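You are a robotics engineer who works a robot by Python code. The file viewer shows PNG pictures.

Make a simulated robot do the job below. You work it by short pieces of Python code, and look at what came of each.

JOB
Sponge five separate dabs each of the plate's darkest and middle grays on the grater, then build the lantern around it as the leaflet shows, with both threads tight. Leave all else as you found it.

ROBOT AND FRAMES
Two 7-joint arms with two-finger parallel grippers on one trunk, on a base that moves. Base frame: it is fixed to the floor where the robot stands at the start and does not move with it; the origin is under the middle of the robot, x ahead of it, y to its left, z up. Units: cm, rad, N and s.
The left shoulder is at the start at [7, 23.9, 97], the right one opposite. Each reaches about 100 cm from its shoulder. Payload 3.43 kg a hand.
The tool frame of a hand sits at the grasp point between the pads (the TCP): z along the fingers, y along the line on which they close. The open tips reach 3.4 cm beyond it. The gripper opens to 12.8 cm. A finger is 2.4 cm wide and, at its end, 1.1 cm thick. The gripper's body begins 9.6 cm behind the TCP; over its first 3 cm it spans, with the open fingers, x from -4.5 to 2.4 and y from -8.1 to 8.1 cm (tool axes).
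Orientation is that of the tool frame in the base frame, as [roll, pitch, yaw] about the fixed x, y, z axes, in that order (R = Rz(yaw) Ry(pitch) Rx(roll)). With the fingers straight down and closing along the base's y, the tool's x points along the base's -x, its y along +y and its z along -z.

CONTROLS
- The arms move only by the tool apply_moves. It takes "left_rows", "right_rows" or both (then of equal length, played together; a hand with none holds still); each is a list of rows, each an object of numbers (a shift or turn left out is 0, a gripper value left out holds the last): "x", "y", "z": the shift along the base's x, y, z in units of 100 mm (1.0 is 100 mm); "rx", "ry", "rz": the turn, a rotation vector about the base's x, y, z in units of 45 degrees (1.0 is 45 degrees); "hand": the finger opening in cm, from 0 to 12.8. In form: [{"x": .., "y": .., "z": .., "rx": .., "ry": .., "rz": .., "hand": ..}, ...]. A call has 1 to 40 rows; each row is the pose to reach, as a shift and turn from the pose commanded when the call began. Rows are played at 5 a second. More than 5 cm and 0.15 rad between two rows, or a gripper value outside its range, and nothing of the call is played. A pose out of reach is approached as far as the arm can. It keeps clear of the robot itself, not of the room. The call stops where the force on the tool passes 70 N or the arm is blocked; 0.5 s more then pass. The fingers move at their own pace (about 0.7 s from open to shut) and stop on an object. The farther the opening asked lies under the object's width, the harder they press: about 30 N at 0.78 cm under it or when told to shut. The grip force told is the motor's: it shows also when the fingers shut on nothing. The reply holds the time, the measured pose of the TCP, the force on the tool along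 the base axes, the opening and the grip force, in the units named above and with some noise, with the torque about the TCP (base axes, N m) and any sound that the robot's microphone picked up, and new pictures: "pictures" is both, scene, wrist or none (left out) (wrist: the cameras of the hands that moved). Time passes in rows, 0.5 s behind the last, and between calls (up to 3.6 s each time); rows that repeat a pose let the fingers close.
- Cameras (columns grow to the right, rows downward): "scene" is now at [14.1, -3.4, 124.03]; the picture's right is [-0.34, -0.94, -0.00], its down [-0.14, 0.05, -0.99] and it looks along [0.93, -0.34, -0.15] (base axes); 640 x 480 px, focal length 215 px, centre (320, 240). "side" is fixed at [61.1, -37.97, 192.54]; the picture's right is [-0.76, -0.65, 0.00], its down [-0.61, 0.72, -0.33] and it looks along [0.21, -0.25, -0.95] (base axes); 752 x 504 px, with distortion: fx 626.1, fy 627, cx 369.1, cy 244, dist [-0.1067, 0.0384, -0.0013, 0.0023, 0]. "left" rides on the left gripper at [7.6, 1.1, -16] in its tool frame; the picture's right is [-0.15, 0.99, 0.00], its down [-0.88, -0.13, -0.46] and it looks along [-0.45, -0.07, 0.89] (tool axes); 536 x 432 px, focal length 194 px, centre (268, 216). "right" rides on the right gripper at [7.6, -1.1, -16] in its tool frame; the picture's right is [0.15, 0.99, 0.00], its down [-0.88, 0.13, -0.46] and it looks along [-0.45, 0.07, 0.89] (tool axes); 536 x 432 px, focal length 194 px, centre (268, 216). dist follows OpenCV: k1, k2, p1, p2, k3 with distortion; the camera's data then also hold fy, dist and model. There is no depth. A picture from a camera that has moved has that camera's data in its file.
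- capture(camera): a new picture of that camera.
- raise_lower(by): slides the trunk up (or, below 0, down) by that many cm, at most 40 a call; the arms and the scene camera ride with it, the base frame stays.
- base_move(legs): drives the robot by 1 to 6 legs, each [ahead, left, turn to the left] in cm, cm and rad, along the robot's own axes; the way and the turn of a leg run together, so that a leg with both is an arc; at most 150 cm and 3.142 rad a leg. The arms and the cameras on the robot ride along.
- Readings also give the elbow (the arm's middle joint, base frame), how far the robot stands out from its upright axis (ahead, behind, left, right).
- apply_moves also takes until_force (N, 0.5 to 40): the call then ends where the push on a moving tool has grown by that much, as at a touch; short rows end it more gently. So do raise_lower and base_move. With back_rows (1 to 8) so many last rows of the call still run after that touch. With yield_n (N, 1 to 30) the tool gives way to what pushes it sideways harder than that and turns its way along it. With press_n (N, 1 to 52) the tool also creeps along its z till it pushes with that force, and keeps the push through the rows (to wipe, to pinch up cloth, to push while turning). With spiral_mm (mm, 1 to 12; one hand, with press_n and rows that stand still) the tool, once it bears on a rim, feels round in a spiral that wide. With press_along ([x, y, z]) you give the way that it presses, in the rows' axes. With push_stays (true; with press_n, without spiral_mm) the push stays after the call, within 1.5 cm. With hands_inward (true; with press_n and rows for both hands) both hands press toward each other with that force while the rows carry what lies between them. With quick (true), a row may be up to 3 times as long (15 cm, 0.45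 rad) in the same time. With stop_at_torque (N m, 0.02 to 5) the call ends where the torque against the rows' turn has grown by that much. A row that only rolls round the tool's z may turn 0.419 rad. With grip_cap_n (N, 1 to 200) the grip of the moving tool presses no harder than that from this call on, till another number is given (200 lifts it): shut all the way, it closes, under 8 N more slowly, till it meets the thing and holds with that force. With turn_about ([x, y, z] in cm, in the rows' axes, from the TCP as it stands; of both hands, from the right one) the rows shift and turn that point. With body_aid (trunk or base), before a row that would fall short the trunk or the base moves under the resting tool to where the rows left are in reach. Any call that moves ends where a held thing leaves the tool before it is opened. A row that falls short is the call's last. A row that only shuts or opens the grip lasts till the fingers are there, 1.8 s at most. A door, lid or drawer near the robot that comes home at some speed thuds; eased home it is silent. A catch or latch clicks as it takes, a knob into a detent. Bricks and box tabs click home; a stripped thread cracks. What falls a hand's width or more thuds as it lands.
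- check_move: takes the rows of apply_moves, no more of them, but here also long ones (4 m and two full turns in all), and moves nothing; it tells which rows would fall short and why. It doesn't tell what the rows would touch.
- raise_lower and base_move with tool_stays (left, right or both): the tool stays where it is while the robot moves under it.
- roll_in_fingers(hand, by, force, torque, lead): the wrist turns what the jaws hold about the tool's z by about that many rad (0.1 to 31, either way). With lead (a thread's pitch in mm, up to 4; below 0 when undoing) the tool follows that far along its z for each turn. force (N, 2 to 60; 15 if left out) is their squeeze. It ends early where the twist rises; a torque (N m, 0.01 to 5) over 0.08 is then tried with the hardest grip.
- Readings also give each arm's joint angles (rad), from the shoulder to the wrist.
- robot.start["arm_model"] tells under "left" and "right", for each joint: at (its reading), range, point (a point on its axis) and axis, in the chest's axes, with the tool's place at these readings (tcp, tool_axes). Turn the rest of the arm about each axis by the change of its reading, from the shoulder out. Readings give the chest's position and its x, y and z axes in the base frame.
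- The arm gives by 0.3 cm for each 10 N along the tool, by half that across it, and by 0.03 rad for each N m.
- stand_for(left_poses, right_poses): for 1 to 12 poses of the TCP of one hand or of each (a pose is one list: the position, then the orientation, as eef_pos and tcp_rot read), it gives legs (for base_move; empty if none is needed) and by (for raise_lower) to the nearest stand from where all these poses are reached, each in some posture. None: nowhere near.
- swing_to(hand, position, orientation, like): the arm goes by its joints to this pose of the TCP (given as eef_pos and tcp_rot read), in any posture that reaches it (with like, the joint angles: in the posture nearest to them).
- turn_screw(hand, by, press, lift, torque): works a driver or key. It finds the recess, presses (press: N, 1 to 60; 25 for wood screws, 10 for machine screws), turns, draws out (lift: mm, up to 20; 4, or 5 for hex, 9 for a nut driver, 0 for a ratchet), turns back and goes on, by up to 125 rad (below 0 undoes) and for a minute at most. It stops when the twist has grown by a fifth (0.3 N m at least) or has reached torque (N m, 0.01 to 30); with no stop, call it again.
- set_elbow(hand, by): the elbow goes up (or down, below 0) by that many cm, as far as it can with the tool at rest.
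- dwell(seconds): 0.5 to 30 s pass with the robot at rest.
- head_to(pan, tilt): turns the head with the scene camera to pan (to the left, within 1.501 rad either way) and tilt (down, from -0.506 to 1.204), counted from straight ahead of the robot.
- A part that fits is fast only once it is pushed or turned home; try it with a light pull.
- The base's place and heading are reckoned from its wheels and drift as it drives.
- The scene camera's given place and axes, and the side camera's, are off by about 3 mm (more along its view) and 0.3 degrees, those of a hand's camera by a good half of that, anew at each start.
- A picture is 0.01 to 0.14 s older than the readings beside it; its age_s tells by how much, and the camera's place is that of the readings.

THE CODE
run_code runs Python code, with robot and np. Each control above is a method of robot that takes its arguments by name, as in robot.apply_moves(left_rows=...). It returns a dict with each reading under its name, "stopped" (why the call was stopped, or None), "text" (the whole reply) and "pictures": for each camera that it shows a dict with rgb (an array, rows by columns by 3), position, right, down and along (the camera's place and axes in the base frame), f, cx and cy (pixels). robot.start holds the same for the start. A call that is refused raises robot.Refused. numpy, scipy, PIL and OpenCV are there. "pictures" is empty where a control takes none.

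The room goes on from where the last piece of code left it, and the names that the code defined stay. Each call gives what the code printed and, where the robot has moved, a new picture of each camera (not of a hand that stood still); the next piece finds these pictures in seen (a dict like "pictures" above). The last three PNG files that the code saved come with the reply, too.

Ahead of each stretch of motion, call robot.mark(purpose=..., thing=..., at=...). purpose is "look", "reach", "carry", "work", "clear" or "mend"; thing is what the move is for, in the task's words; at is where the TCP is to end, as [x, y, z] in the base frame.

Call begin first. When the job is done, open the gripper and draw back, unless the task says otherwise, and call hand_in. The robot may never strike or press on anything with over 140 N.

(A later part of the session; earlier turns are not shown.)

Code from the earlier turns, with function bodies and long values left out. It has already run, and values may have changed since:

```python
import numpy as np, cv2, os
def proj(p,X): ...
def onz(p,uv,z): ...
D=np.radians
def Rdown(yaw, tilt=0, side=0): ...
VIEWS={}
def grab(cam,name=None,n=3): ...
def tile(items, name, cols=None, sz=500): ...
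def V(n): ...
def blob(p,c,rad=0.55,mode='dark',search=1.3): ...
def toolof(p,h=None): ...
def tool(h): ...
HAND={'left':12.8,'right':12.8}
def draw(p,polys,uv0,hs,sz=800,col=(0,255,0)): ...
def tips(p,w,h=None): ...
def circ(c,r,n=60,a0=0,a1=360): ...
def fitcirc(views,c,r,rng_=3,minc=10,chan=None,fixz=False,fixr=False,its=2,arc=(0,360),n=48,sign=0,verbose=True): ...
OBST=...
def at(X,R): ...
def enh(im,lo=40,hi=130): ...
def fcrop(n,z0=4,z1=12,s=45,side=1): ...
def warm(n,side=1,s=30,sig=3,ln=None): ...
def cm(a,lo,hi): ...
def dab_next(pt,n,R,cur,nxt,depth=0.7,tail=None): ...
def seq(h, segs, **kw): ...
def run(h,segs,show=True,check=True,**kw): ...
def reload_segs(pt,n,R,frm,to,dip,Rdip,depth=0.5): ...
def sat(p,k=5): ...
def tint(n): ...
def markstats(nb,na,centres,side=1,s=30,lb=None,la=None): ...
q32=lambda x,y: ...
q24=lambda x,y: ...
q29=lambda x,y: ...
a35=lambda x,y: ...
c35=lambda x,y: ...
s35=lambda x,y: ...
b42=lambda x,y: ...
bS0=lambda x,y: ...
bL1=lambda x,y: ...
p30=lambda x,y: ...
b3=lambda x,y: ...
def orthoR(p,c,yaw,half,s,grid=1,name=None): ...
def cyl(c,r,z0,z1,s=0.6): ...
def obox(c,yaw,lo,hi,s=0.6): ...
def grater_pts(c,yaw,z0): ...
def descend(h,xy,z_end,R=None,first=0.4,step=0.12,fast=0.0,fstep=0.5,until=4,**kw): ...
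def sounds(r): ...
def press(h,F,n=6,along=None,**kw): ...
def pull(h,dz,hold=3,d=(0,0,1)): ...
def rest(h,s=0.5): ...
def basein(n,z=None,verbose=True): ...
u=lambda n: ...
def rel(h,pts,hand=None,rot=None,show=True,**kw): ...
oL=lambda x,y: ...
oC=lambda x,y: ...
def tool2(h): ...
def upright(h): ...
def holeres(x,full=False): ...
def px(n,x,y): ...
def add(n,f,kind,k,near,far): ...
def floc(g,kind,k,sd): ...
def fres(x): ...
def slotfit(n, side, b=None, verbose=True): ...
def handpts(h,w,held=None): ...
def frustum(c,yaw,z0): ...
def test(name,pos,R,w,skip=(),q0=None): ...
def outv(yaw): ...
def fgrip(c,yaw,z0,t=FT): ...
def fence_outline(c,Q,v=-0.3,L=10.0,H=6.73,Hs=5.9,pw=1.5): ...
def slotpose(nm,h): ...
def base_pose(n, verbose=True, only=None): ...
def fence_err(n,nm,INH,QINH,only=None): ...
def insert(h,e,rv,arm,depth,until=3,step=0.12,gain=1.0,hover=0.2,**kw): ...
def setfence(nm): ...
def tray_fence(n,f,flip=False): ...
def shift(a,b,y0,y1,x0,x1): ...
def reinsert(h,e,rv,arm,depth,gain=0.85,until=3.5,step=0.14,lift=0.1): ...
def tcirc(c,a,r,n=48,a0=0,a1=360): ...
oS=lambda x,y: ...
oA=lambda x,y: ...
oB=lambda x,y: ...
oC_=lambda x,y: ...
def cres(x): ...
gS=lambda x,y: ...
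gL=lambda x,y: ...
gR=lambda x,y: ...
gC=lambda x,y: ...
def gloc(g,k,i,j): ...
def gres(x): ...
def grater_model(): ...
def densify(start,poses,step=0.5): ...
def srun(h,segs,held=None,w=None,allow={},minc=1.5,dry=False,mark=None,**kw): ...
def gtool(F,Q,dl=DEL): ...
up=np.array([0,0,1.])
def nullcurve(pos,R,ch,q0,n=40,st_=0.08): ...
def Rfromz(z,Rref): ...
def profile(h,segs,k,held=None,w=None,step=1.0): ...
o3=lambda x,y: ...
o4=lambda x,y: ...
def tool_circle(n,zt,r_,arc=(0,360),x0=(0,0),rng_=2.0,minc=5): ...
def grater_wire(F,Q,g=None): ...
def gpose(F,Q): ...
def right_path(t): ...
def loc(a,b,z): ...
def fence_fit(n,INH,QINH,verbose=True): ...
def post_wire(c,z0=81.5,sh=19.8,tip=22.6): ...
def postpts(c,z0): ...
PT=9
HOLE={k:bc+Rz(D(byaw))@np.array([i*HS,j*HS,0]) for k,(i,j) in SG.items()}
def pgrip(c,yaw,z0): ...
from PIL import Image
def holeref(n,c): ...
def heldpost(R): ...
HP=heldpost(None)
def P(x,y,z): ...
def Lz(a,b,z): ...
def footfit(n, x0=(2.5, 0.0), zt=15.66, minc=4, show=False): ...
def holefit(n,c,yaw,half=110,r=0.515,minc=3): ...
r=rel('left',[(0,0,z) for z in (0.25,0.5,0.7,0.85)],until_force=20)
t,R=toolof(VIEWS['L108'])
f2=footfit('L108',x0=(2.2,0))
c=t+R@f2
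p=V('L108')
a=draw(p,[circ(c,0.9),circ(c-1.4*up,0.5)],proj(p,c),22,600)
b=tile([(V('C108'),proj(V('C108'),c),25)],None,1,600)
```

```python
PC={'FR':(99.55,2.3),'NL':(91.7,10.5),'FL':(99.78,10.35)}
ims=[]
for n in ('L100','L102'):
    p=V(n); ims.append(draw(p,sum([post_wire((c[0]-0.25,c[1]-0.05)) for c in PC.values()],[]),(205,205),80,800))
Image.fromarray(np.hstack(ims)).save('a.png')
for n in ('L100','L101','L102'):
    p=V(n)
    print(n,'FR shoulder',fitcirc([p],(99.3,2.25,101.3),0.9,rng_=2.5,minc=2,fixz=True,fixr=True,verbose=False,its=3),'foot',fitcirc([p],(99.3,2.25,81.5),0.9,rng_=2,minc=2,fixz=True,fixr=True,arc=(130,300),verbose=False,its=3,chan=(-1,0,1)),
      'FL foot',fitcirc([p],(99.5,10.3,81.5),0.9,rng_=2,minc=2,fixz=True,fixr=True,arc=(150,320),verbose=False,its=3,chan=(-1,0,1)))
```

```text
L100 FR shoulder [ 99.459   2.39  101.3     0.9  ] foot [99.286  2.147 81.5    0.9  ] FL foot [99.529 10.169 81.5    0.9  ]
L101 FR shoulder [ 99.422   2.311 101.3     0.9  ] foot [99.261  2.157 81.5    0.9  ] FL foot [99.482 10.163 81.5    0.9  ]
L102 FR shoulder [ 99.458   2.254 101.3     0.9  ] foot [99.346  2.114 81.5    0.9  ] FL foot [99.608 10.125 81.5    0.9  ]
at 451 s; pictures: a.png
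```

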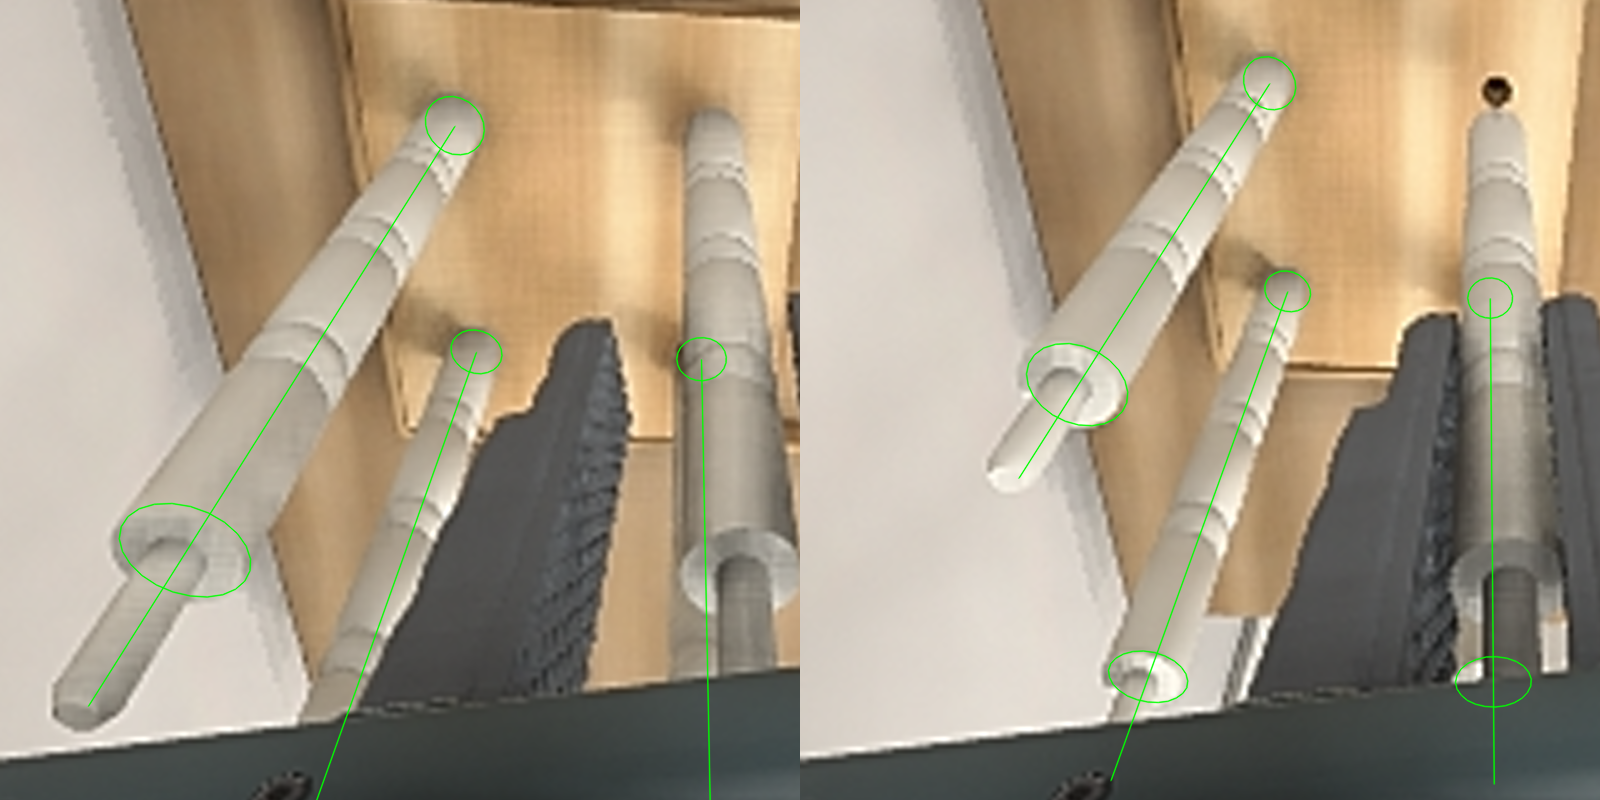

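```python
robot.mark(purpose='work',thing='first post into the corner hole',at=[70.3,-55.3,97.9])
r=rel('left',[(0,0.06,-z) for z in (0.15,0.3,0.42,0.54,0.66)],until_force=7)
PC={'FR':(99.3,2.17),'NL':(91.53,10.42),'FL':(99.55,10.17)}
for k,c in PC.items(): OBST['post'+k]=postpts(c,81.5)
OBST['p_bR']=postpts((70.25,-55.3),82.52)
t,R=tool('left'); print(t)
pF,RF=pgrip(PC['FR'],20,81.5); o=outv(20); print(o)
segs=[([(t,R,3.8)],1,0),1,([(t+np.array([0,-1.2,11.8]),R,3.8,2.5),(P(73,-42,110),Rdown(85,PT),3.8,6),(P(77,-20,102),Rdown(45,PT),4,8),(pF-o*12+0.5*up,RF,4,5),(pF-o*4,RF,4)],4,3),([(pF,RF,4)],1.5,2),1]
srun('left',segs,None,None,dry=True,allow={'p_bR':0.7,'postFR':0.8},minc=2.3)
for k in ('p_bR','grater','shelf','postNL','postFR'): profile('left',segs,k,None,None,step=3)
```

```text
rows 5 stopped in row 5 (left hand): the force  | pos [70.32, -55.19, 98.11] [3.138, 0.145, -1.396] F [-0.1, 0.4, -0.4] M [-0.04, 0.07, 0.0] w 1.68 g 24.5 []
[ 70.403 -55.273  97.954]
[-0.94  -0.342 -0.   ]
code15:39: RuntimeWarning: divide by zero encountered in divide
  sp=np.minimum(np.minimum(np.arange(1,n+1),np.arange(n,0,-1))/(k+0.0),1.0); return np.cumsum(sp)/sp.sum(),sp.sum()
33 rows; clearance {'grater': (1.9, (70, -55, 98)), 'p_bR': (0.9, (70, -55, 99)), 'wall': (0.0, (104, 4, 97)), 'postFR': (0.0, (103, 0, 99)), 'postNL': (2.8, (99, 2, 97)), 'postFL': (2.3, (105, 4, 97))}
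NOT RUN: {'grater': (1.9, 1), 'wall': (0.0, 188), 'postFR': (0.0, 166)} every row is in reach 23.6
p_bR [0.9, 0.9, 0.9, 0.9, 1.0, 1.1, 1.3, 1.4, 1.3, 2.9, 4.7, 6.6, 8.6, 10.6, 12.6, 14.5, 16.3, 16.9, 17.2, 17.7, 18.4, 19.4, 20.7, 22.1, 23.6, 25.3, 26.9, 28.5, 30.0, 31.6, 33.0, 34.5, 36.1, 37.7, 39.3, 41.0, 42.7, 44.4, 46.2, 47.9, 49.8, 51.6, 53.4, 55.3, 57.2, 59.0, 60.0, 58.1, 57.2, 56.8, 56.0, 55.1, 54.7, 54.7]
grater [1.9, 1.9, 2.1, 2.9, 3.4, 3.9, 4.7, 5.9, 5.4, 5.3, 5.2, 5.2, 5.1, 5.0, 4.8, 4.8, 5.4, 6.4, 7.7, 9.2, 10.7, 12.3, 13.8, 15.3, 16.9, 18.2, 19.3, 20.2, 21.1, 22.2, 23.2, 24.4, 25.7, 27.0, 28.5, 30.0, 31.6, 33.2, 34.8, 36.5, 38.3, 40.0, 41.8, 43.6, 45.5, 47.3, 48.1, 46.3, 45.3, 44.9, 44.0, 43.2, 42.8, 42.8]
shelf [14.0, 14.0, 12.9, 11.1, 10.0, 9.1, 8.6, 8.5, 8.5, 8.4, 8.4, 8.4, 8.1, 7.8, 7.4, 7.1, 6.8, 6.6, 6.3, 6.1, 6.1, 6.1, 6.1, 6.3, 6.2, 6.2, 6.0, 6.0, 6.1, 6.3, 6.5, 6.7, 6.9, 7.1, 7.3, 7.5, 7.6, 7.8, 8.0, 8.2, 8.4, 8.6, 8.8, 9.0, 9.2, 9.4, 10.0, 10.2, 10.3, 10.3, 10.3, 10.3, 10.3, 10.3]
postNL [62.2, 62.2, 62.5, 63.2, 63.7, 64.2, 64.3, 64.4, 62.8, 61.2, 59.5, 57.9, 56.2, 54.3, 52.5, 50.6, 48.9, 47.1, 45.4, 43.5, 41.6, 39.6, 37.6, 35.6, 33.5, 31.2, 28.9, 26.7, 24.6, 22.4, 20.5, 18.6, 16.7, 15.0, 13.3, 11.8, 10.5, 9.5, 8.9, 8.3, 7.8, 7.1, 6.8, 7.2, 8.0, 9.3, 8.7, 6.3, 5.1, 4.6, 3.7, 3.1, 2.8, 2.8]
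postFR [56.7, 56.7, 57.0, 57.6, 58.1, 58.7, 58.8, 58.9, 57.3, 55.7, 54.1, 52.5, 50.9, 49.3, 47.7, 46.1, 44.4, 42.7, 41.0, 39.4, 37.8, 36.2, 34.6, 33.1, 31.4, 29.6, 27.7, 25.7, 23.7, 21.7, 19.7, 17.6, 15.6, 13.6, 11.6, 9.5, 7.5, 5.5, 3.5, 1.6, 0.1, 0.1, 0.0, 1.6, 3.5, 4.9, 4.4, 2.4, 2.0, 1.6, 1.1, 1.1, 1.1, 1.1]
at 452 s; pictures: scene, side
```

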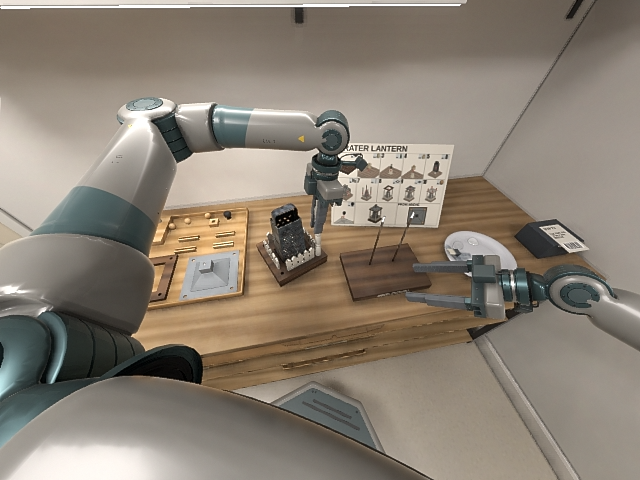

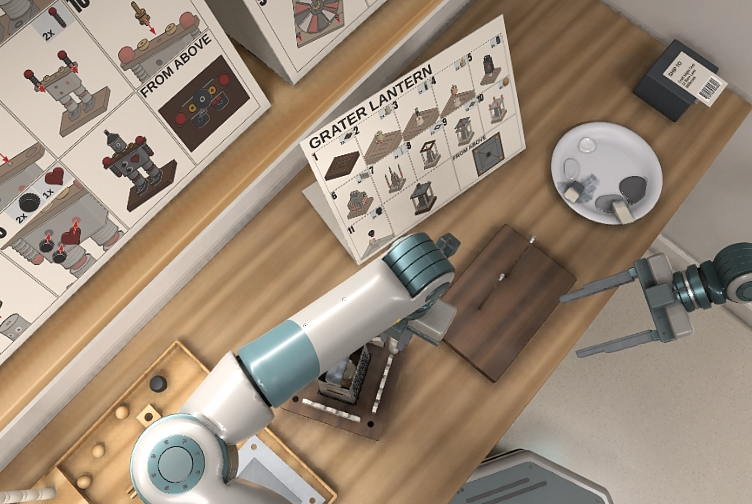

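```python
t,R=tool('left')
segs=[([(t,R,3.4)],1,1),1,([(t+np.array([0,-1.2,11.8]),R,3.4,2.5),(P(73,-42,110),Rdown(85,PT),3.4,6),(P(78,-18,102),Rdown(45,PT),4,8),(pF+o*12+0.5*up,RF,4,4),(pF+o*4,RF,4)],4,3),([(pF,RF,4)],1.5,2),1]
for k in ('p_bR','grater','shelf','postNL','postFR','wall'): profile('left',segs,k,None,None,step=3)
srun('left',segs,None,None,dry=True,allow={'p_bR':0.6,'postFR':0.8,'grater':1.8},minc=2.3)
rows,poses=seq('left',segs); print(np.round([[*q[0],q[2]] for q in poses],1)[:12])
```

```text
p_bR [0.7, 0.7, 0.7, 0.7, 0.8, 0.9, 1.2, 1.2, 1.1, 2.6, 4.4, 6.4, 8.3, 10.3, 12.2, 14.1, 16.0, 17.1, 17.3, 17.7, 18.4, 19.3, 20.4, 21.8, 23.2, 24.8, 26.5, 28.3, 30.2, 32.1, 34.0, 35.9, 37.9, 39.8, 41.6, 43.4, 45.0, 46.7, 48.1, 49.5, 51.3, 52.2, 52.7, 53.5, 54.3, 54.7, 54.7]
grater [1.9, 1.9, 2.1, 2.9, 3.5, 4.0, 4.7, 5.9, 5.4, 5.3, 5.2, 5.2, 5.1, 5.1, 4.8, 4.8, 5.3, 6.3, 7.6, 9.0, 10.6, 12.1, 13.7, 15.2, 16.7, 18.3, 19.3, 20.3, 21.4, 22.6, 24.0, 25.4, 26.8, 28.3, 29.9, 31.5, 33.1, 34.6, 36.0, 37.5, 39.3, 40.2, 40.7, 41.5, 42.3, 42.8, 42.8]
shelf [14.0, 14.0, 13.0, 11.1, 10.0, 9.1, 8.6, 8.5, 8.5, 8.4, 8.4, 8.4, 8.2, 7.8, 7.4, 7.1, 6.8, 6.5, 6.1, 5.9, 5.7, 5.6, 5.6, 5.6, 5.7, 5.9, 6.0, 6.2, 6.4, 6.6, 6.9, 7.2, 7.7, 8.1, 8.5, 8.9, 9.3, 9.6, 9.8, 10.0, 10.2, 10.3, 10.3, 10.3, 10.3, 10.3, 10.3]
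postNL [62.2, 62.2, 62.5, 63.2, 63.6, 64.2, 64.3, 64.5, 62.9, 61.4, 59.7, 58.1, 56.5, 54.7, 52.8, 51.0, 49.2, 47.4, 45.7, 43.9, 42.0, 40.1, 38.1, 36.1, 34.2, 32.2, 30.0, 27.8, 25.6, 23.3, 21.1, 18.9, 16.6, 14.5, 12.3, 10.1, 8.1, 6.2, 4.8, 3.9, 3.4, 3.2, 3.1, 2.9, 2.8, 2.8, 2.8]
postFR [56.7, 56.7, 57.0, 57.6, 58.1, 58.6, 58.8, 59.0, 57.5, 55.9, 54.3, 52.7, 51.1, 49.6, 48.0, 46.4, 44.7, 43.0, 41.3, 39.6, 38.0, 36.4, 34.8, 33.2, 31.6, 30.0, 28.4, 26.7, 25.0, 23.2, 21.4, 19.6, 17.8, 16.0, 14.3, 12.7, 10.9, 9.2, 7.4, 5.6, 3.2, 2.2, 1.7, 1.1, 1.1, 1.1, 1.1]
wall [28.8, 28.8, 28.8, 28.8, 28.8, 28.8, 28.8, 28.7, 28.5, 28.2, 28.0, 27.8, 27.5, 27.1, 26.6, 26.1, 25.7, 25.3, 24.8, 24.5, 24.1, 23.7, 23.4, 23.1, 22.8, 22.5, 22.0, 21.6, 21.0, 20.4, 19.7, 19.0, 18.2, 17.4, 16.7, 15.9, 14.9, 13.8, 12.2, 10.6, 8.1, 6.9, 6.3, 5.0, 3.8, 3.2, 3.2]
29 rows; clearance {'grater': (1.9, (70, -55, 98)), 'p_bR': (0.7, (70, -55, 99)), 'postNL': (2.8, (99, 2, 97)), 'postFR': (1.1, (97, 1, 97)), 'postFL': (3.1, (99, 2, 97)), 'wall': (3.2, (99, 2, 97))}
ok (dry)
[[ 70.4 -55.3  98.    3.4]
 [ 70.4 -55.3  98.    3.4]
 [ 70.4 -55.4  99.2   3.4]
 [ 70.4 -55.7 101.8   3.4]
 [ 70.4 -56.1 105.7   3.4]
 [ 70.6 -55.5 109.4   3.4]
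 [ 71.3 -51.7 109.8   3.4]
 [ 71.9 -47.9 109.9   3.4]
 [ 72.6 -44.1 109.7   3.4]
 [ 73.4 -40.3 109.2   3.5]
 [ 74.1 -36.6 108.2   3.5]
 [ 74.9 -32.9 107.    3.6]]
at 452 s; pictures: scene, side
```

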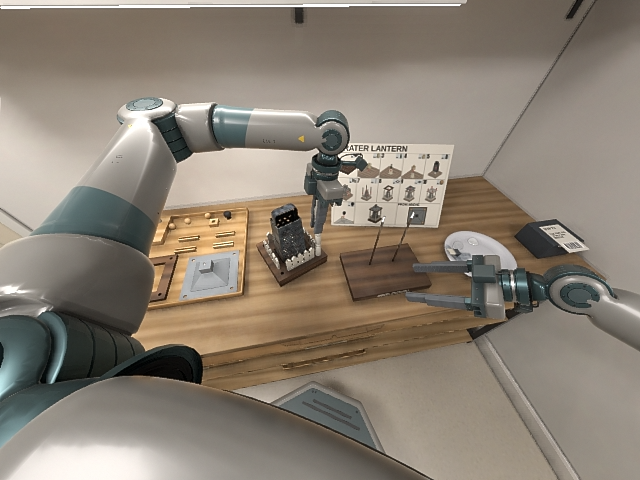

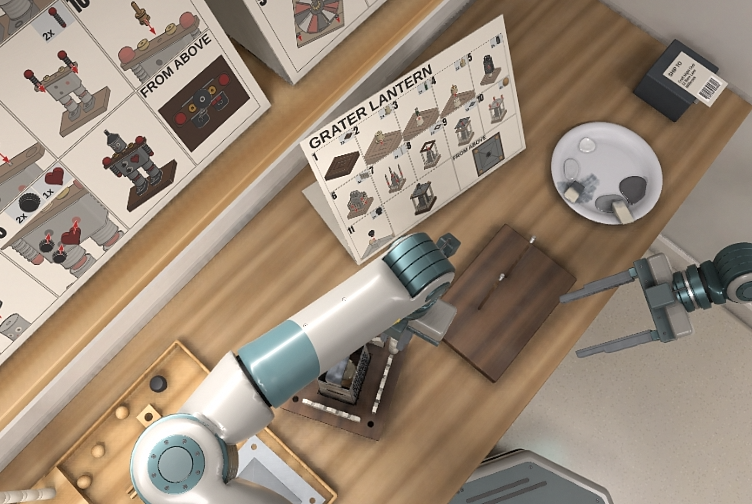

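```python
t,R=tool('left')
r=srun('left',[([(t,R,3.4)],1,1),2,([(t+np.array([0,-1.2,12.3]),R,3.4)],3.6,2)],allow={'p_bR':0.6,'grater':1.8},minc=2.3,mark=('clear','first post'))
if r:
    segs=[([(P(73,-42,110),Rdown(85,PT),3.4,6),(P(78,-18,102),Rdown(45,PT),4,8),(pF+o*13+0.5*up+P(0,-1,0),RF,4,4),(pF+o*4,RF,4,1),(pF,RF,4)],4,4),1]
    r=srun('left',segs,allow={'p_bR':1.0,'postFR':0.8},minc=2.5,mark=('reach','second post'))
def postoff(n):
    p=V(n); t,R=toolof(VIEWS[n]); sh=fitcirc([p],t+R@np.array([-0.62,0,-4.05]),0.9,rng_=6,minc=3,fixz=True,fixr=True,verbose=False,its=1); sh=fitcirc([p],sh[:3],0.9,rng_=2,minc=3,fixz=True,fixr=True,verbose=False,its=2)
    ft=fitcirc([p],(sh[0],sh[1],81.5),0.9,rng_=2,minc=2,fixz=True,fixr=True,arc=(np.degrees(np.arctan2(R[1,0],R[0,0]))-90,np.degrees(np.arctan2(R[1,0],R[0,0]))+90),verbose=False,its=3,chan=(-1,0,1))
    print('shoulder',sh[:3],R.T@(sh[:3]-t),'foot',ft[:3],R.T@(ft[:3]-t),'tool',t)
    Image.fromarray(draw(p,[circ(sh[:3],0.9),circ(ft[:3],0.9)]+tips(VIEWS[n],HAND['left'],'left'),(268,205),70,900)).save('a.png')
    return R.T@(sh[:3]-t),R.T@(ft[:3]-t),R
if r:
    grab('left','L109'); grab('side','S109'); grab('scene','C109'); so,fo,R=postoff('L109')
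```

```text
8 rows; clearance {'grater': (1.9, (70, -55, 98)), 'p_bR': (0.7, (70, -55, 100))}
None [70.36, -56.26, 110.12] [3.14, 0.154, -1.396] F [0.0, -0.9, -0.9] w 3.35 q [1.873, 0.6, -1.607, 1.817, -1.241, 1.78, 0.394] elb [74.52, -26.21, 130.5] []
22 rows; clearance {'p_bR': (1.5, (71, -54, 110)), 'postNL': (2.8, (99, 2, 97)), 'postFR': (1.1, (97, 1, 97)), 'postFL': (3.1, (99, 2, 97)), 'wall': (3.2, (99, 2, 97))}
None [99.21, 2.32, 97.33] [-3.14, 0.16, -2.794] F [0.7, -0.4, -0.1] w 3.99 q [1.71, 1.47, -1.702, 1.162, -1.651, 1.449, -2.538] elb [61.83, 6.28, 120.5] []
shoulder [ 99.249   2.037 101.524] [-0.646 -0.271 -4.045] foot [99.187  1.997 81.5  ] [ 2.575 -0.247 15.718] tool [99.158  2.283 97.427]
at 461 s; pictures: scene, left, side, a.png
```

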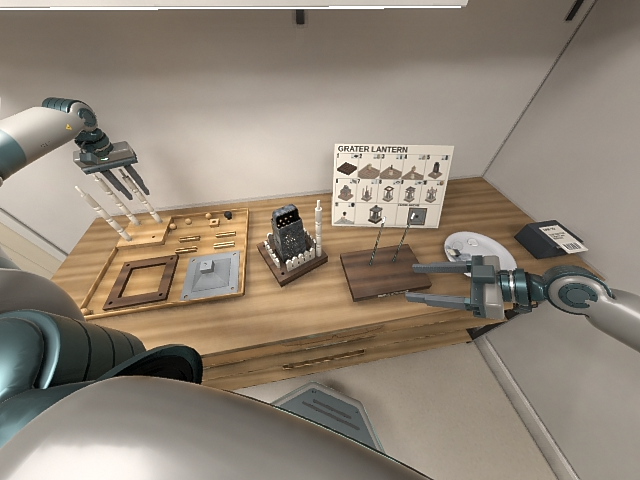

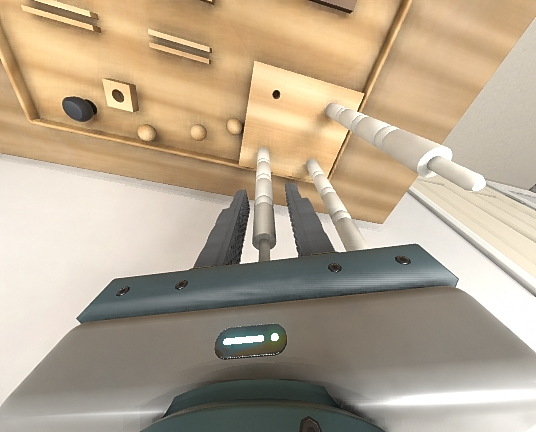

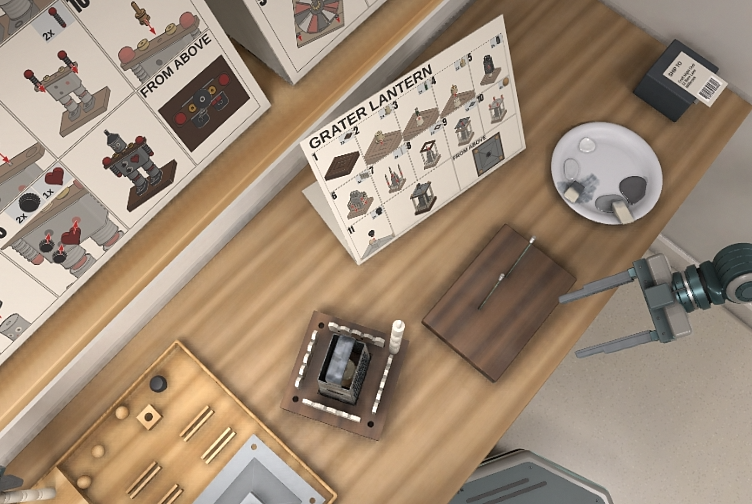

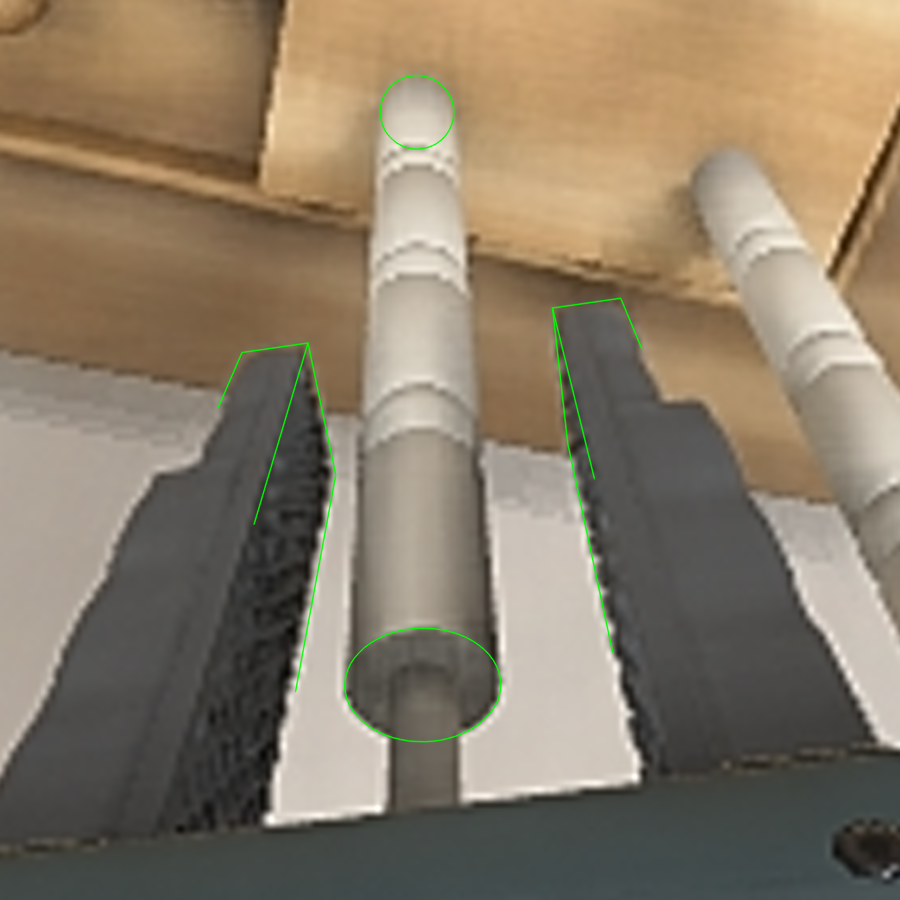

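```python
def pickpost(so,fo,R,name):
    d=R[:,1]*(so[1]*0.8+fo[1]*0.2)*0.92; d[2]=0; w0=HAND['left']
    r=rel('left',[d]*6,hand=[w0-0.4,3.2,2.5,1.8,0.8,0.8])
    if r['stopped'] or not 1.5<r['left_width']<1.9 or np.hypot(*r['left_wrist_force'][:2])>4: print('check!'); return None
    t=np.array(r['left_eef_pos']); robot.mark(purpose='carry',thing=name,at=[round(float(v),1) for v in t+4.8*up])
    return rel('left',[(0,0,z) for z in (0.4,1.1,2.1,3.3,4.3,4.8)])
r=pickpost(so,fo,R,'second post')
if r:
    OBST.pop('postFR',None); grab('left','L110'); f=footfit('L110'); t,R=toolof(VIEWS['L110']); X=holefit('L110',(99.2,2.05,81.5),20); print(' hole',X,'e',X-(t+R@f),t)
    hb=HOLE['bF']; Rp=Rdown(80,PT)
    segs=[([(P(96,-4,102.6),Rdown(22,PT),None,4),(P(91,-22,103),Rdown(50,PT),None,8),(Lz(13.5,-2,104),Rdown(78,PT),None,4),(Lz(10.5,-8,105),Rp,None,2),(P(hb[0],hb[1],105),Rp,None,1)],3.6,3),([(P(hb[0],hb[1],103.2),Rp)],1.2,1),1]
    for k in ('shelf','f_right','f_far','grater','wall','postFL','postNL','small'): profile('left',segs,k,HP,1.7,step=3)
    srun('left',segs,HP,1.7,allow={'f_right':0.8,'f_far':0.8},minc=2.2,dry=True)
```

```text
rows 6 None | pos [99.24, 1.98, 97.44] [3.14, 0.157, -2.795] F [0.8, 0.5, 2.1] M [0.05, -0.01, -0.01] w 1.67 g 28.0 []
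rows 6 None | pos [99.35, 1.98, 102.14] [-3.14, 0.153, -2.796] F [0.4, 0.6, -1.4] M [0.02, 0.02, 0.02] w 1.67 g 27.8 []
L110 foot in tool [ 2.587  0.057 15.646] r 0.9 7
 hole [99.455  2.122 81.5  ] e [ 0.08   0.058 -4.825] [ 99.512   2.073 102.183]
shelf [5.3, 5.2, 5.1, 5.0, 5.0, 4.9, 4.9, 4.8, 4.8, 4.8, 4.7, 4.7, 4.6, 4.6, 4.5, 4.4, 4.4, 4.3, 4.2, 4.1, 4.0, 3.9, 3.9, 3.8, 3.7, 3.6, 3.4, 3.2, 2.9, 2.7, 2.6, 2.7, 3.5, 4.4, 4.4]
f_right [51.8, 49.8, 48.3, 46.9, 45.5, 44.2, 42.5, 40.7, 39.0, 37.2, 35.4, 33.6, 31.8, 30.1, 28.3, 26.5, 24.7, 23.0, 21.2, 19.5, 17.7, 16.0, 14.3, 12.6, 11.0, 9.4, 8.0, 6.7, 5.6, 4.7, 2.4, 1.3, 1.2, 0.9, 0.9]
f_far [43.9, 41.7, 40.0, 38.2, 36.4, 34.6, 32.9, 31.1, 29.4, 27.7, 26.0, 24.2, 22.5, 20.9, 19.2, 17.6, 16.1, 14.6, 13.2, 11.9, 10.7, 9.7, 8.8, 7.8, 6.9, 6.0, 5.2, 4.4, 3.6, 3.5, 1.8, 1.4, 1.2, 1.0, 1.0]
grater [43.0, 40.7, 38.9, 37.1, 35.2, 33.3, 31.5, 29.7, 27.9, 26.3, 24.8, 23.4, 22.1, 21.0, 20.0, 19.0, 18.1, 17.4, 17.0, 16.0, 14.9, 13.7, 12.6, 11.7, 10.8, 10.0, 9.2, 8.4, 7.6, 7.1, 5.0, 3.9, 3.8, 3.8, 3.8]
wall [3.6, 4.7, 5.3, 5.9, 6.3, 6.6, 6.9, 7.1, 7.3, 7.6, 7.8, 8.1, 8.3, 8.6, 8.9, 9.1, 9.4, 9.6, 9.9, 10.1, 10.4, 10.7, 11.0, 11.3, 11.6, 11.9, 12.1, 12.3, 12.7, 13.1, 15.3, 16.5, 16.5, 16.5, 16.5]
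postFL [5.9, 7.9, 9.6, 10.7, 12.0, 13.5, 15.1, 16.8, 18.6, 20.4, 22.3, 24.2, 26.2, 28.1, 30.1, 32.1, 34.1, 36.1, 38.1, 40.1, 42.1, 44.1, 46.0, 47.8, 49.7, 51.5, 53.3, 55.0, 56.8, 58.5, 59.6, 59.9, 59.9, 59.8, 59.8]
postNL [7.6, 8.6, 9.5, 10.5, 11.6, 12.6, 13.9, 15.3, 16.9, 18.5, 20.3, 22.1, 24.0, 25.9, 27.8, 29.8, 31.8, 33.8, 35.8, 37.8, 39.9, 41.9, 44.0, 46.1, 48.1, 50.1, 52.1, 53.9, 55.7, 57.4, 58.4, 58.7, 58.7, 58.6, 58.6]
small [3.9, 2.8, 2.9, 3.0, 3.4, 3.5, 4.0, 5.0, 6.0, 6.2, 6.7, 6.6, 6.0, 5.9, 6.1, 6.7, 7.6, 8.7, 9.9, 11.3, 12.7, 14.2, 15.8, 17.5, 19.1, 20.8, 22.4, 24.1, 25.8, 27.5, 29.1, 29.7, 29.5, 29.4, 29.4]
21 rows; clearance {'shelf': (2.6, (86, -50, 105)), 'wall': (3.2, (99, 2, 102)), 'block': (3.1, (99, 2, 102)), 'small': (2.8, (98, -1, 102)), 'base': (3.2, (83, -50, 103)), 'f_far': (1.0, (83, -50, 103)), 'f_right': (0.9, (83, -50, 103)), 'grater': (3.8, (83, -50, 103))}
ok (dry)
at 464 s; pictures: scene, left, side
```

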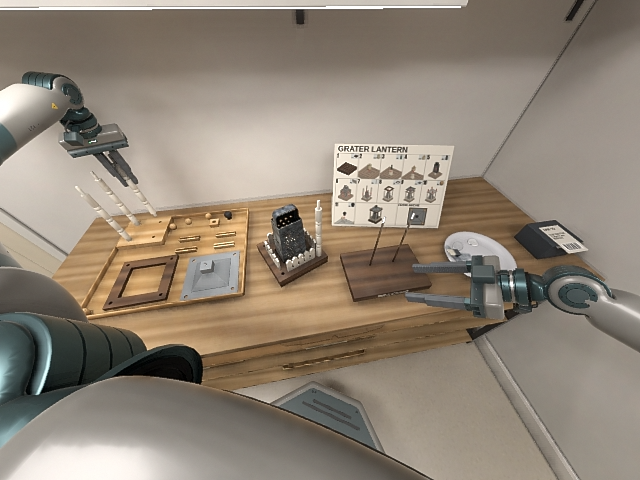

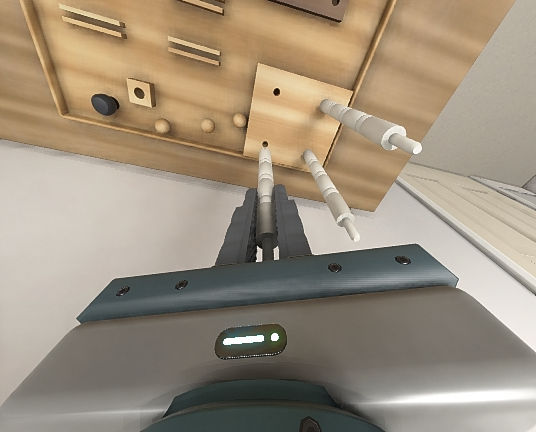

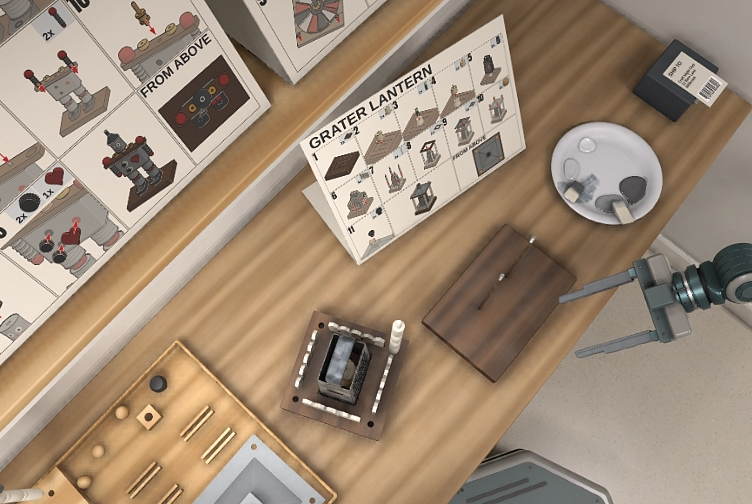

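```python
segs=[([(P(96,-4,102.8),Rdown(22,PT),None,4),(P(91,-22,103.2),Rdown(50,PT),None,8),(Lz(14.5,-2,104),Rdown(78,PT),None,4),(Lz(11,-9,105),Rp,None,2),(P(hb[0]-0.08,hb[1],105),Rp,None,1)],3.6,3),([(P(hb[0]-0.08,hb[1],103.2),Rp)],1.2,1),1]
r=srun('left',segs,HP,1.7,allow={'f_right':0.8,'f_far':0.8},minc=2.3,mark=('carry','second post'))
def hovermeas(n,k,yaw):
    t,R=toolof(VIEWS[n]); p=V(n); bp=base_pose(n); f=footfit(n); b=blob(p,HOLE[k],0.5,'dark',0.8); X0=onz(p,b[0],82.52)
    X=holefit(n,X0,yaw); c=t+R@f; e=X-c; print(' blob',X0,'hole',X,'foot',c,'e',e,'axis',R@np.array([np.sin(D(PT)),0,np.cos(D(PT))]),'tool',t)
    s=grab('scene'); a=draw(p,[circ(c,0.9),circ(X,0.515)],proj(p,c),15,600); bb=tile([(s,proj(s,c),25)],None,1,600)
    Image.fromarray(np.hstack([a,bb])).save('a.png'); return e
if r:
    grab('left','L111'); e=hovermeas('L111','bF',80)
```

```text
22 rows; clearance {'shelf': (2.6, (85, -50, 105)), 'wall': (3.2, (99, 2, 102)), 'block': (3.1, (99, 2, 102)), 'small': (2.9, (98, -1, 103)), 'base': (3.2, (83, -50, 103)), 'f_far': (0.9, (83, -50, 103)), 'f_right': (0.9, (83, -50, 103)), 'grater': (3.7, (83, -50, 103))}
None [82.64, -50.37, 103.32] [-3.137, 0.158, -1.745] F [-0.3, -0.3, 0.9] w 1.67 q [1.721, 0.745, -1.611, 1.67, -1.503, 1.772, -0.264] elb [75.38, -20.56, 124.71] []
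L111 base [ 73.967 -46.419  82.52   22.15 ] ['bF'] res px 0.0
L111 foot in tool [ 2.48  -0.009 15.663] r 0.916 30
 blob [ 82.842 -50.159  82.52 ] hole [ 82.929 -50.092  82.52 ] foot [ 82.809 -50.316  87.276] e [ 0.12   0.224 -4.756] axis [ 0.006  0.001 -1.   ] tool [ 82.707 -50.334 103.134]
at 469 s; pictures: scene, left, side, a.png
```

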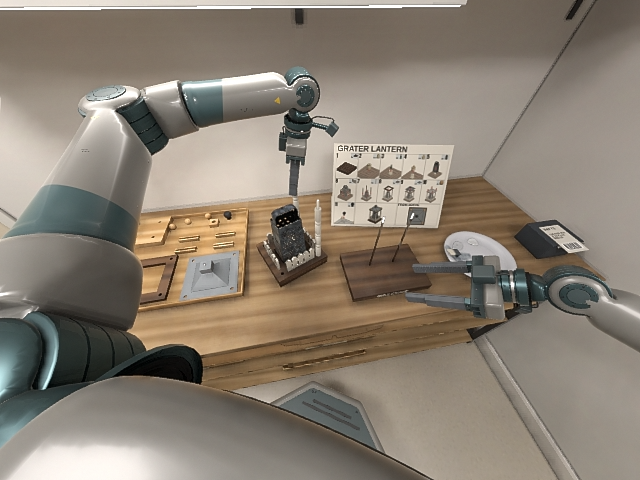

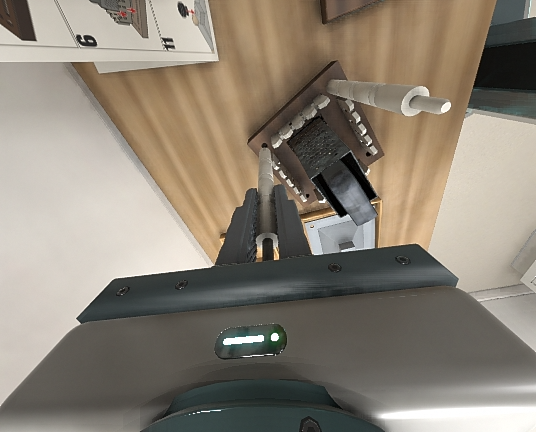

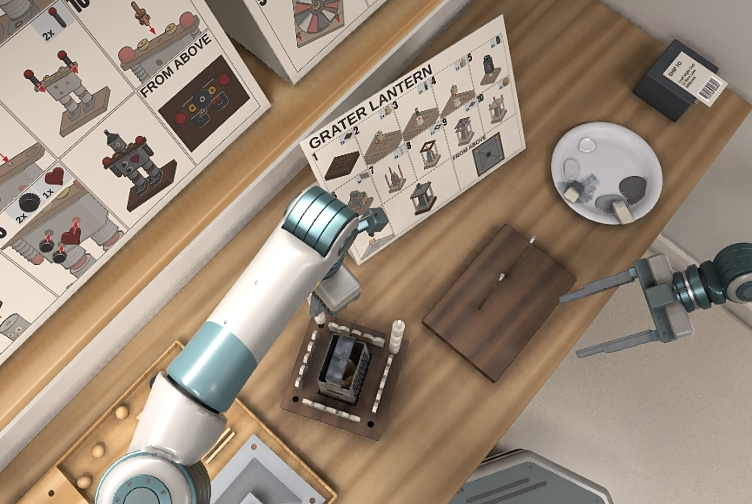

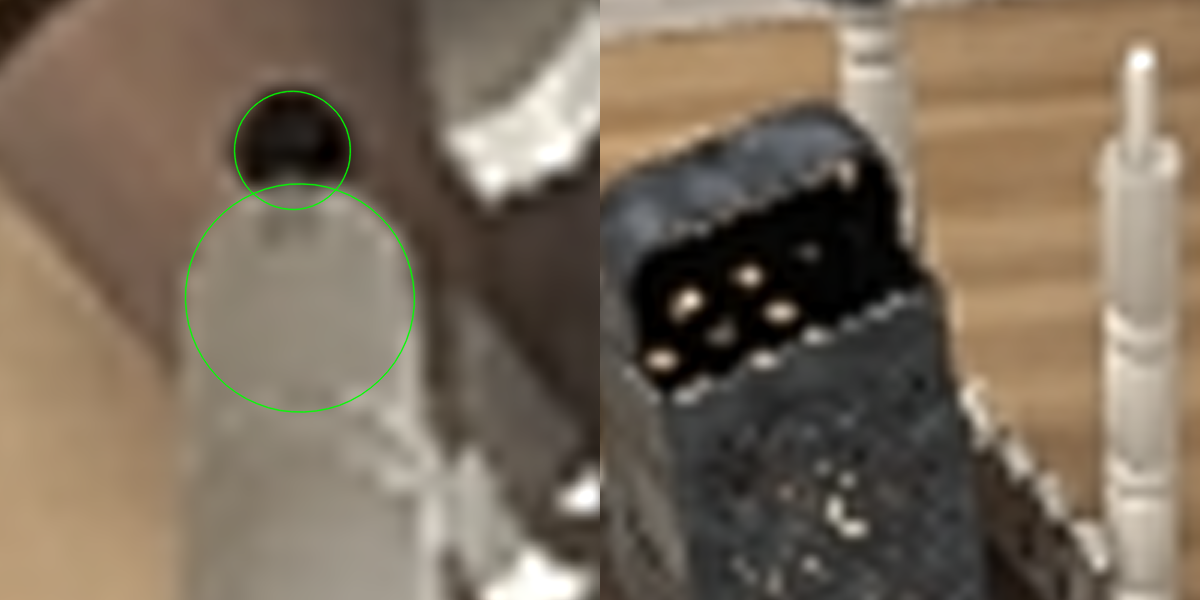

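```python
def seatpost(e,name,k,n):
    z0=tool('left')[0][2]; robot.mark(purpose='work',thing=name+' into the corner hole',at=[round(float(HOLE[k][0]),1),round(float(HOLE[k][1]),1),98.2])
    r=insert('left',np.array([e[0],e[1],e[2]+1.6]),np.zeros(3),np.zeros(3),2.35,until=6,step=0.2,gain=0.9,hover=0.25)
    grab('left',n); t,R=toolof(VIEWS[n]); print(t,'went down',round(z0-t[2],2),r['stopped'])
    f=footfit(n); c=t+R@f; p=V(n); s=grab('scene')
    Image.fromarray(np.hstack([draw(p,[circ(c,0.9)],proj(p,c),22,600),tile([(s,proj(s,c),25)],None,1,600)])).save('a.png'); return r
r=seatpost((0.11,0.21,e[2]),'second post','bF','L112')
```

```text
rows 15 stopped in row 15 (left hand): the force | pos [82.68, -50.28, 98.54] [-3.135, 0.154, -1.744] F [0.2, -0.7, 1.4] M [-0.1, 0.01, 0.04] w 1.67 g 27.5 []
[ 82.789 -50.173  98.443] went down 4.69 stopped in row 15 (left hand): the force on the tool changed by as much as was asked; the commanded pose now lies on the row's line, as far along as the tool got
L112 foot in tool [ 2.457  0.02  15.667] r 0.895 28
at 474 s; pictures: scene, left, side, a.png
```

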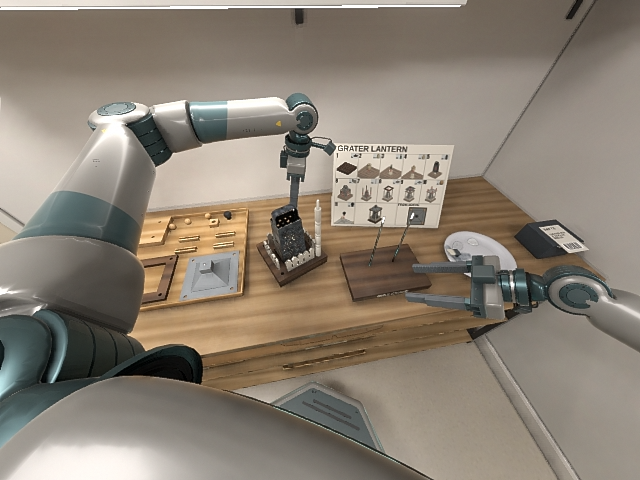

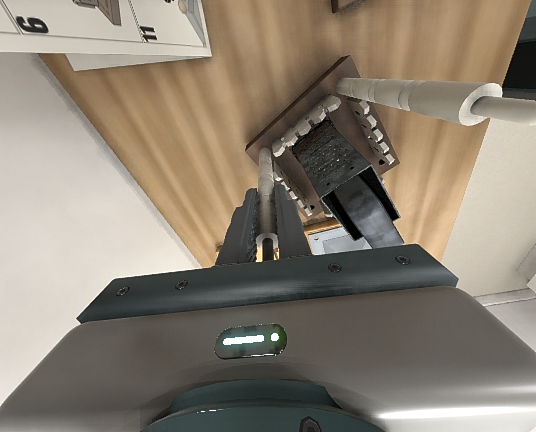

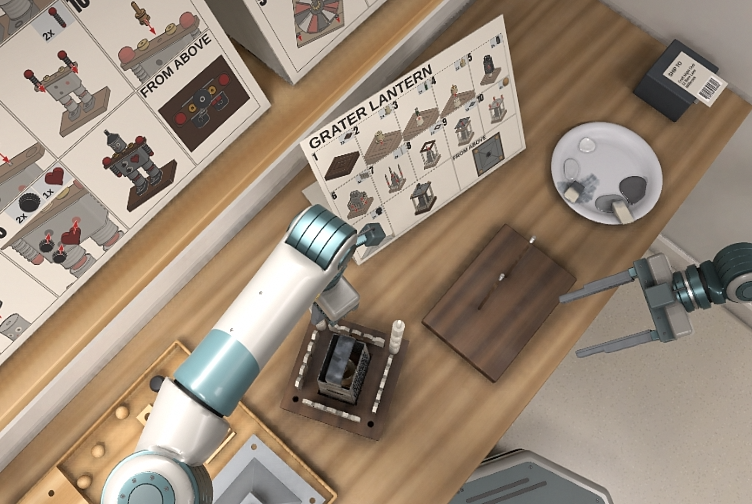

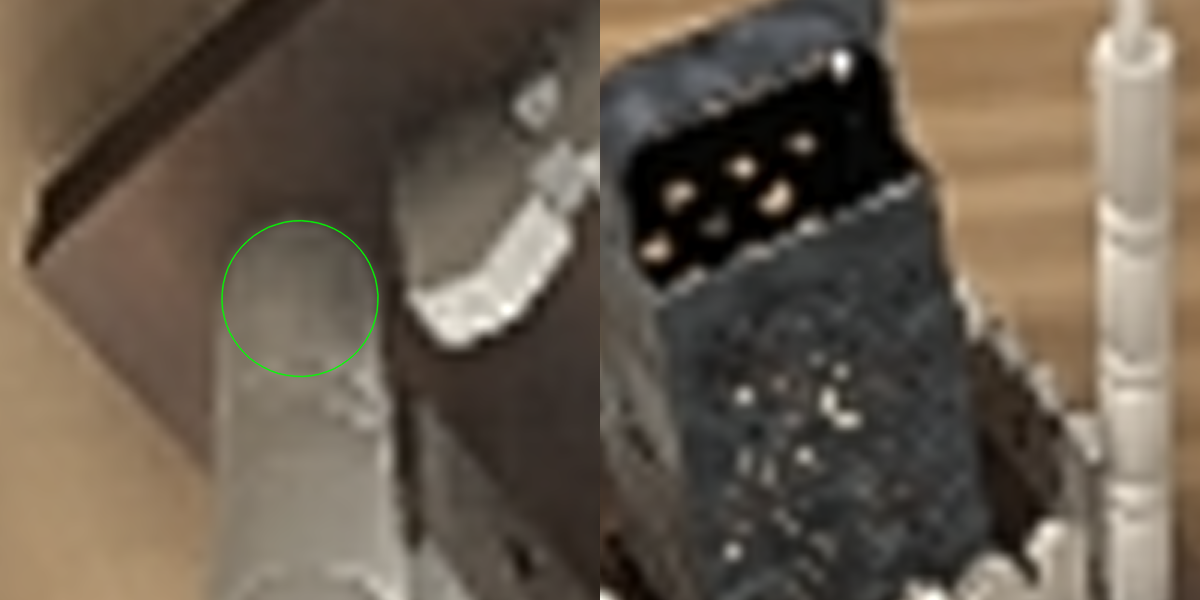

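```python
OBST['p_bF']=postpts((82.85,-50.2),82.52)
p=V('L109')
for k in ('NL','FL'):
    c=PC[k]; print(k,[fitcirc([V(n)],(c[0],c[1],101.45),0.9,rng_=2.5,minc=2,fixz=True,fixr=True,verbose=False,its=3)[:2] for n in ('L109','L110')],[fitcirc([V(n)],(c[0],c[1],81.5),0.9,rng_=2,minc=2,fixz=True,fixr=True,arc=(150,320),verbose=False,its=3,chan=(-1,0,1))[:2] for n in ('L109','L110')])
t,R=tool('left'); pF,RF=pgrip((91.5,10.35),20,81.5); o=outv(20); o8=outv(80)
s1=[([(t,R,3.4)],1,1),2,([(t-o8*6+1.5*up,R,3.4)],2.2,2)]
s2=[([(P(85,-28,101),Rdown(62,PT),3.4,6),(P(79,-2,99),Rdown(24,PT),4,6),(pF+o*8+0.3*up,RF,4,2.5),(pF+o*4,RF,4,1),(pF,RF,4)],4,4),1]
for k in ('p_bF','grater','shelf','postNL','postFL'): profile('left',s1+s2,k,None,None,step=3)
srun('left',s1+s2,allow={'p_bF':0.6,'postNL':0.8,'grater':1.8},minc=2.3,dry=True)
```

```text
NL [array([91.415, 10.418]), array([91.616, 10.431])] [array([91.408, 10.261]), array([91.659, 10.369])]
FL [array([99.436, 10.283]), array([99.677, 10.185])] [array([99.44 , 10.039]), array([99.682, 10.135])]
p_bF [0.8, 0.8, 0.8, 0.7, 1.2, 2.8, 3.7, 4.6, 6.0, 8.2, 8.4, 9.0, 10.0, 11.3, 12.9, 14.6, 16.4, 18.4, 20.5, 22.6, 24.2, 25.7, 27.4, 29.1, 30.8, 32.6, 34.4, 36.3, 38.1, 40.0, 41.7, 43.4, 45.0, 46.7, 47.8, 49.0, 50.2, 51.0, 51.5, 51.5]
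grater [2.1, 2.1, 2.1, 2.1, 2.9, 4.0, 4.5, 5.0, 5.8, 7.2, 8.5, 10.0, 11.6, 13.1, 13.5, 14.1, 14.8, 15.5, 16.5, 17.7, 19.2, 20.9, 22.7, 24.6, 26.1, 27.4, 28.9, 30.4, 32.2, 33.9, 35.7, 37.4, 39.2, 40.9, 42.3, 43.7, 45.3, 46.4, 47.0, 47.0]
shelf [9.1, 9.1, 9.1, 8.9, 8.4, 7.9, 7.6, 7.6, 7.4, 7.3, 7.2, 7.0, 6.9, 6.8, 6.8, 6.8, 6.9, 7.0, 7.1, 7.2, 7.4, 7.5, 7.7, 7.9, 8.1, 8.3, 8.6, 8.9, 9.1, 9.3, 9.4, 9.5, 9.6, 9.8, 10.0, 10.2, 10.3, 10.3, 10.3, 10.3]
postNL [57.9, 57.9, 57.9, 56.9, 55.0, 53.1, 52.2, 51.2, 49.2, 46.1, 44.1, 42.0, 39.9, 37.8, 35.7, 33.7, 31.8, 29.8, 28.0, 26.2, 24.5, 22.8, 21.3, 19.8, 18.4, 17.1, 15.9, 14.9, 13.7, 12.5, 11.1, 9.7, 8.2, 6.8, 5.1, 3.6, 1.4, 1.0, 1.1, 1.1]
postFL [59.0, 59.0, 59.0, 58.0, 56.1, 54.2, 53.3, 52.5, 50.8, 48.1, 46.3, 44.5, 42.6, 40.7, 38.9, 37.1, 35.4, 33.7, 32.1, 30.6, 29.2, 27.9, 26.6, 25.4, 24.4, 23.4, 22.4, 21.6, 20.4, 19.4, 18.1, 16.8, 15.3, 13.9, 12.1, 10.4, 7.7, 5.9, 4.9, 4.9]
27 rows; clearance {'grater': (2.1, (83, -49, 99)), 'p_bF': (0.7, (83, -50, 99)), 'postNL': (1.0, (90, 10, 97))}
ok (dry)
at 474 s; pictures: scene, side
```

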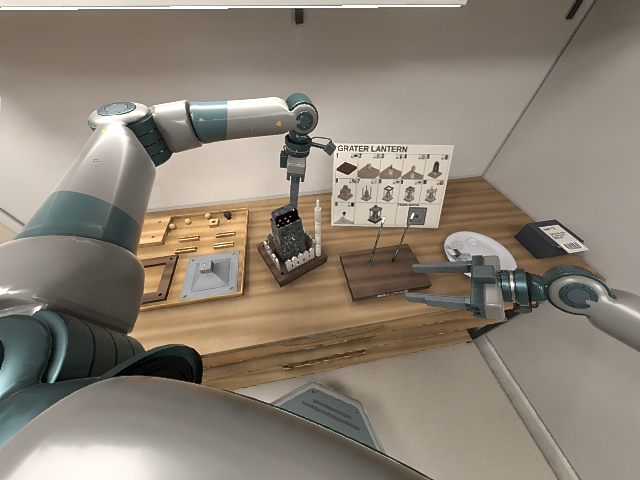

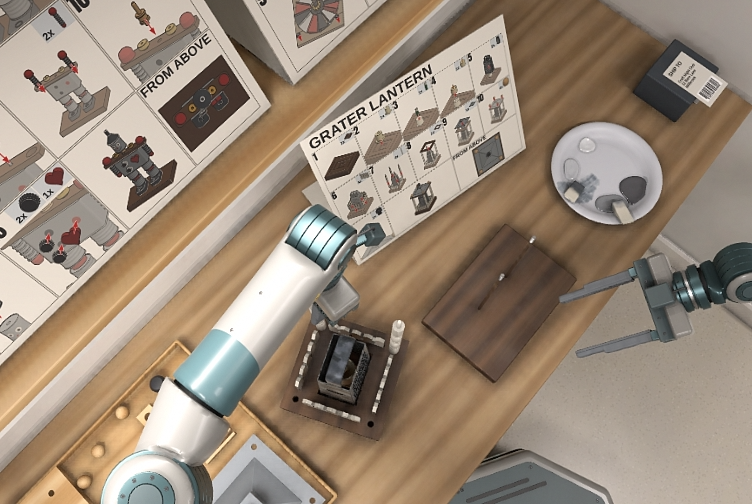

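```python
r=srun('left',s1,allow={'p_bF':0.6,'grater':1.8},minc=2.3,mark=('clear','second post'))
if r: r=srun('left',s2,allow={'postNL':0.8},minc=2.5,mark=('reach','third post'))
if r:
    grab('left','L113'); grab('side','S113'); grab('scene','C113'); so,fo,R=postoff('L113')
```

```text
7 rows; clearance {'grater': (2.1, (83, -49, 99)), 'p_bF': (0.7, (83, -50, 99))}
None [83.7, -44.1, 99.89] [-3.135, 0.154, -1.744] F [-0.1, 0.0, -0.8] w 3.36 q [1.67, 0.888, -1.614, 1.758, -1.559, 1.735, -0.319] elb [74.68, -14.86, 122.53] []
20 rows; clearance {'postNL': (1.0, (90, 10, 97))}
None [91.63, 10.3, 97.36] [3.139, 0.159, -2.793] F [0.1, -0.5, -1.2] w 3.97 q [1.682, 1.698, -1.621, 1.325, -1.684, 1.485, -2.602] elb [53.93, 12.15, 119.28] []
shoulder [ 91.608  10.332 101.522] [-0.638 -0.004 -4.047] foot [91.582 10.346 81.5  ] [ 2.599 -0.069 15.711] tool [91.62  10.359 97.425]
at 481 s; pictures: scene, left, side, a.png
```

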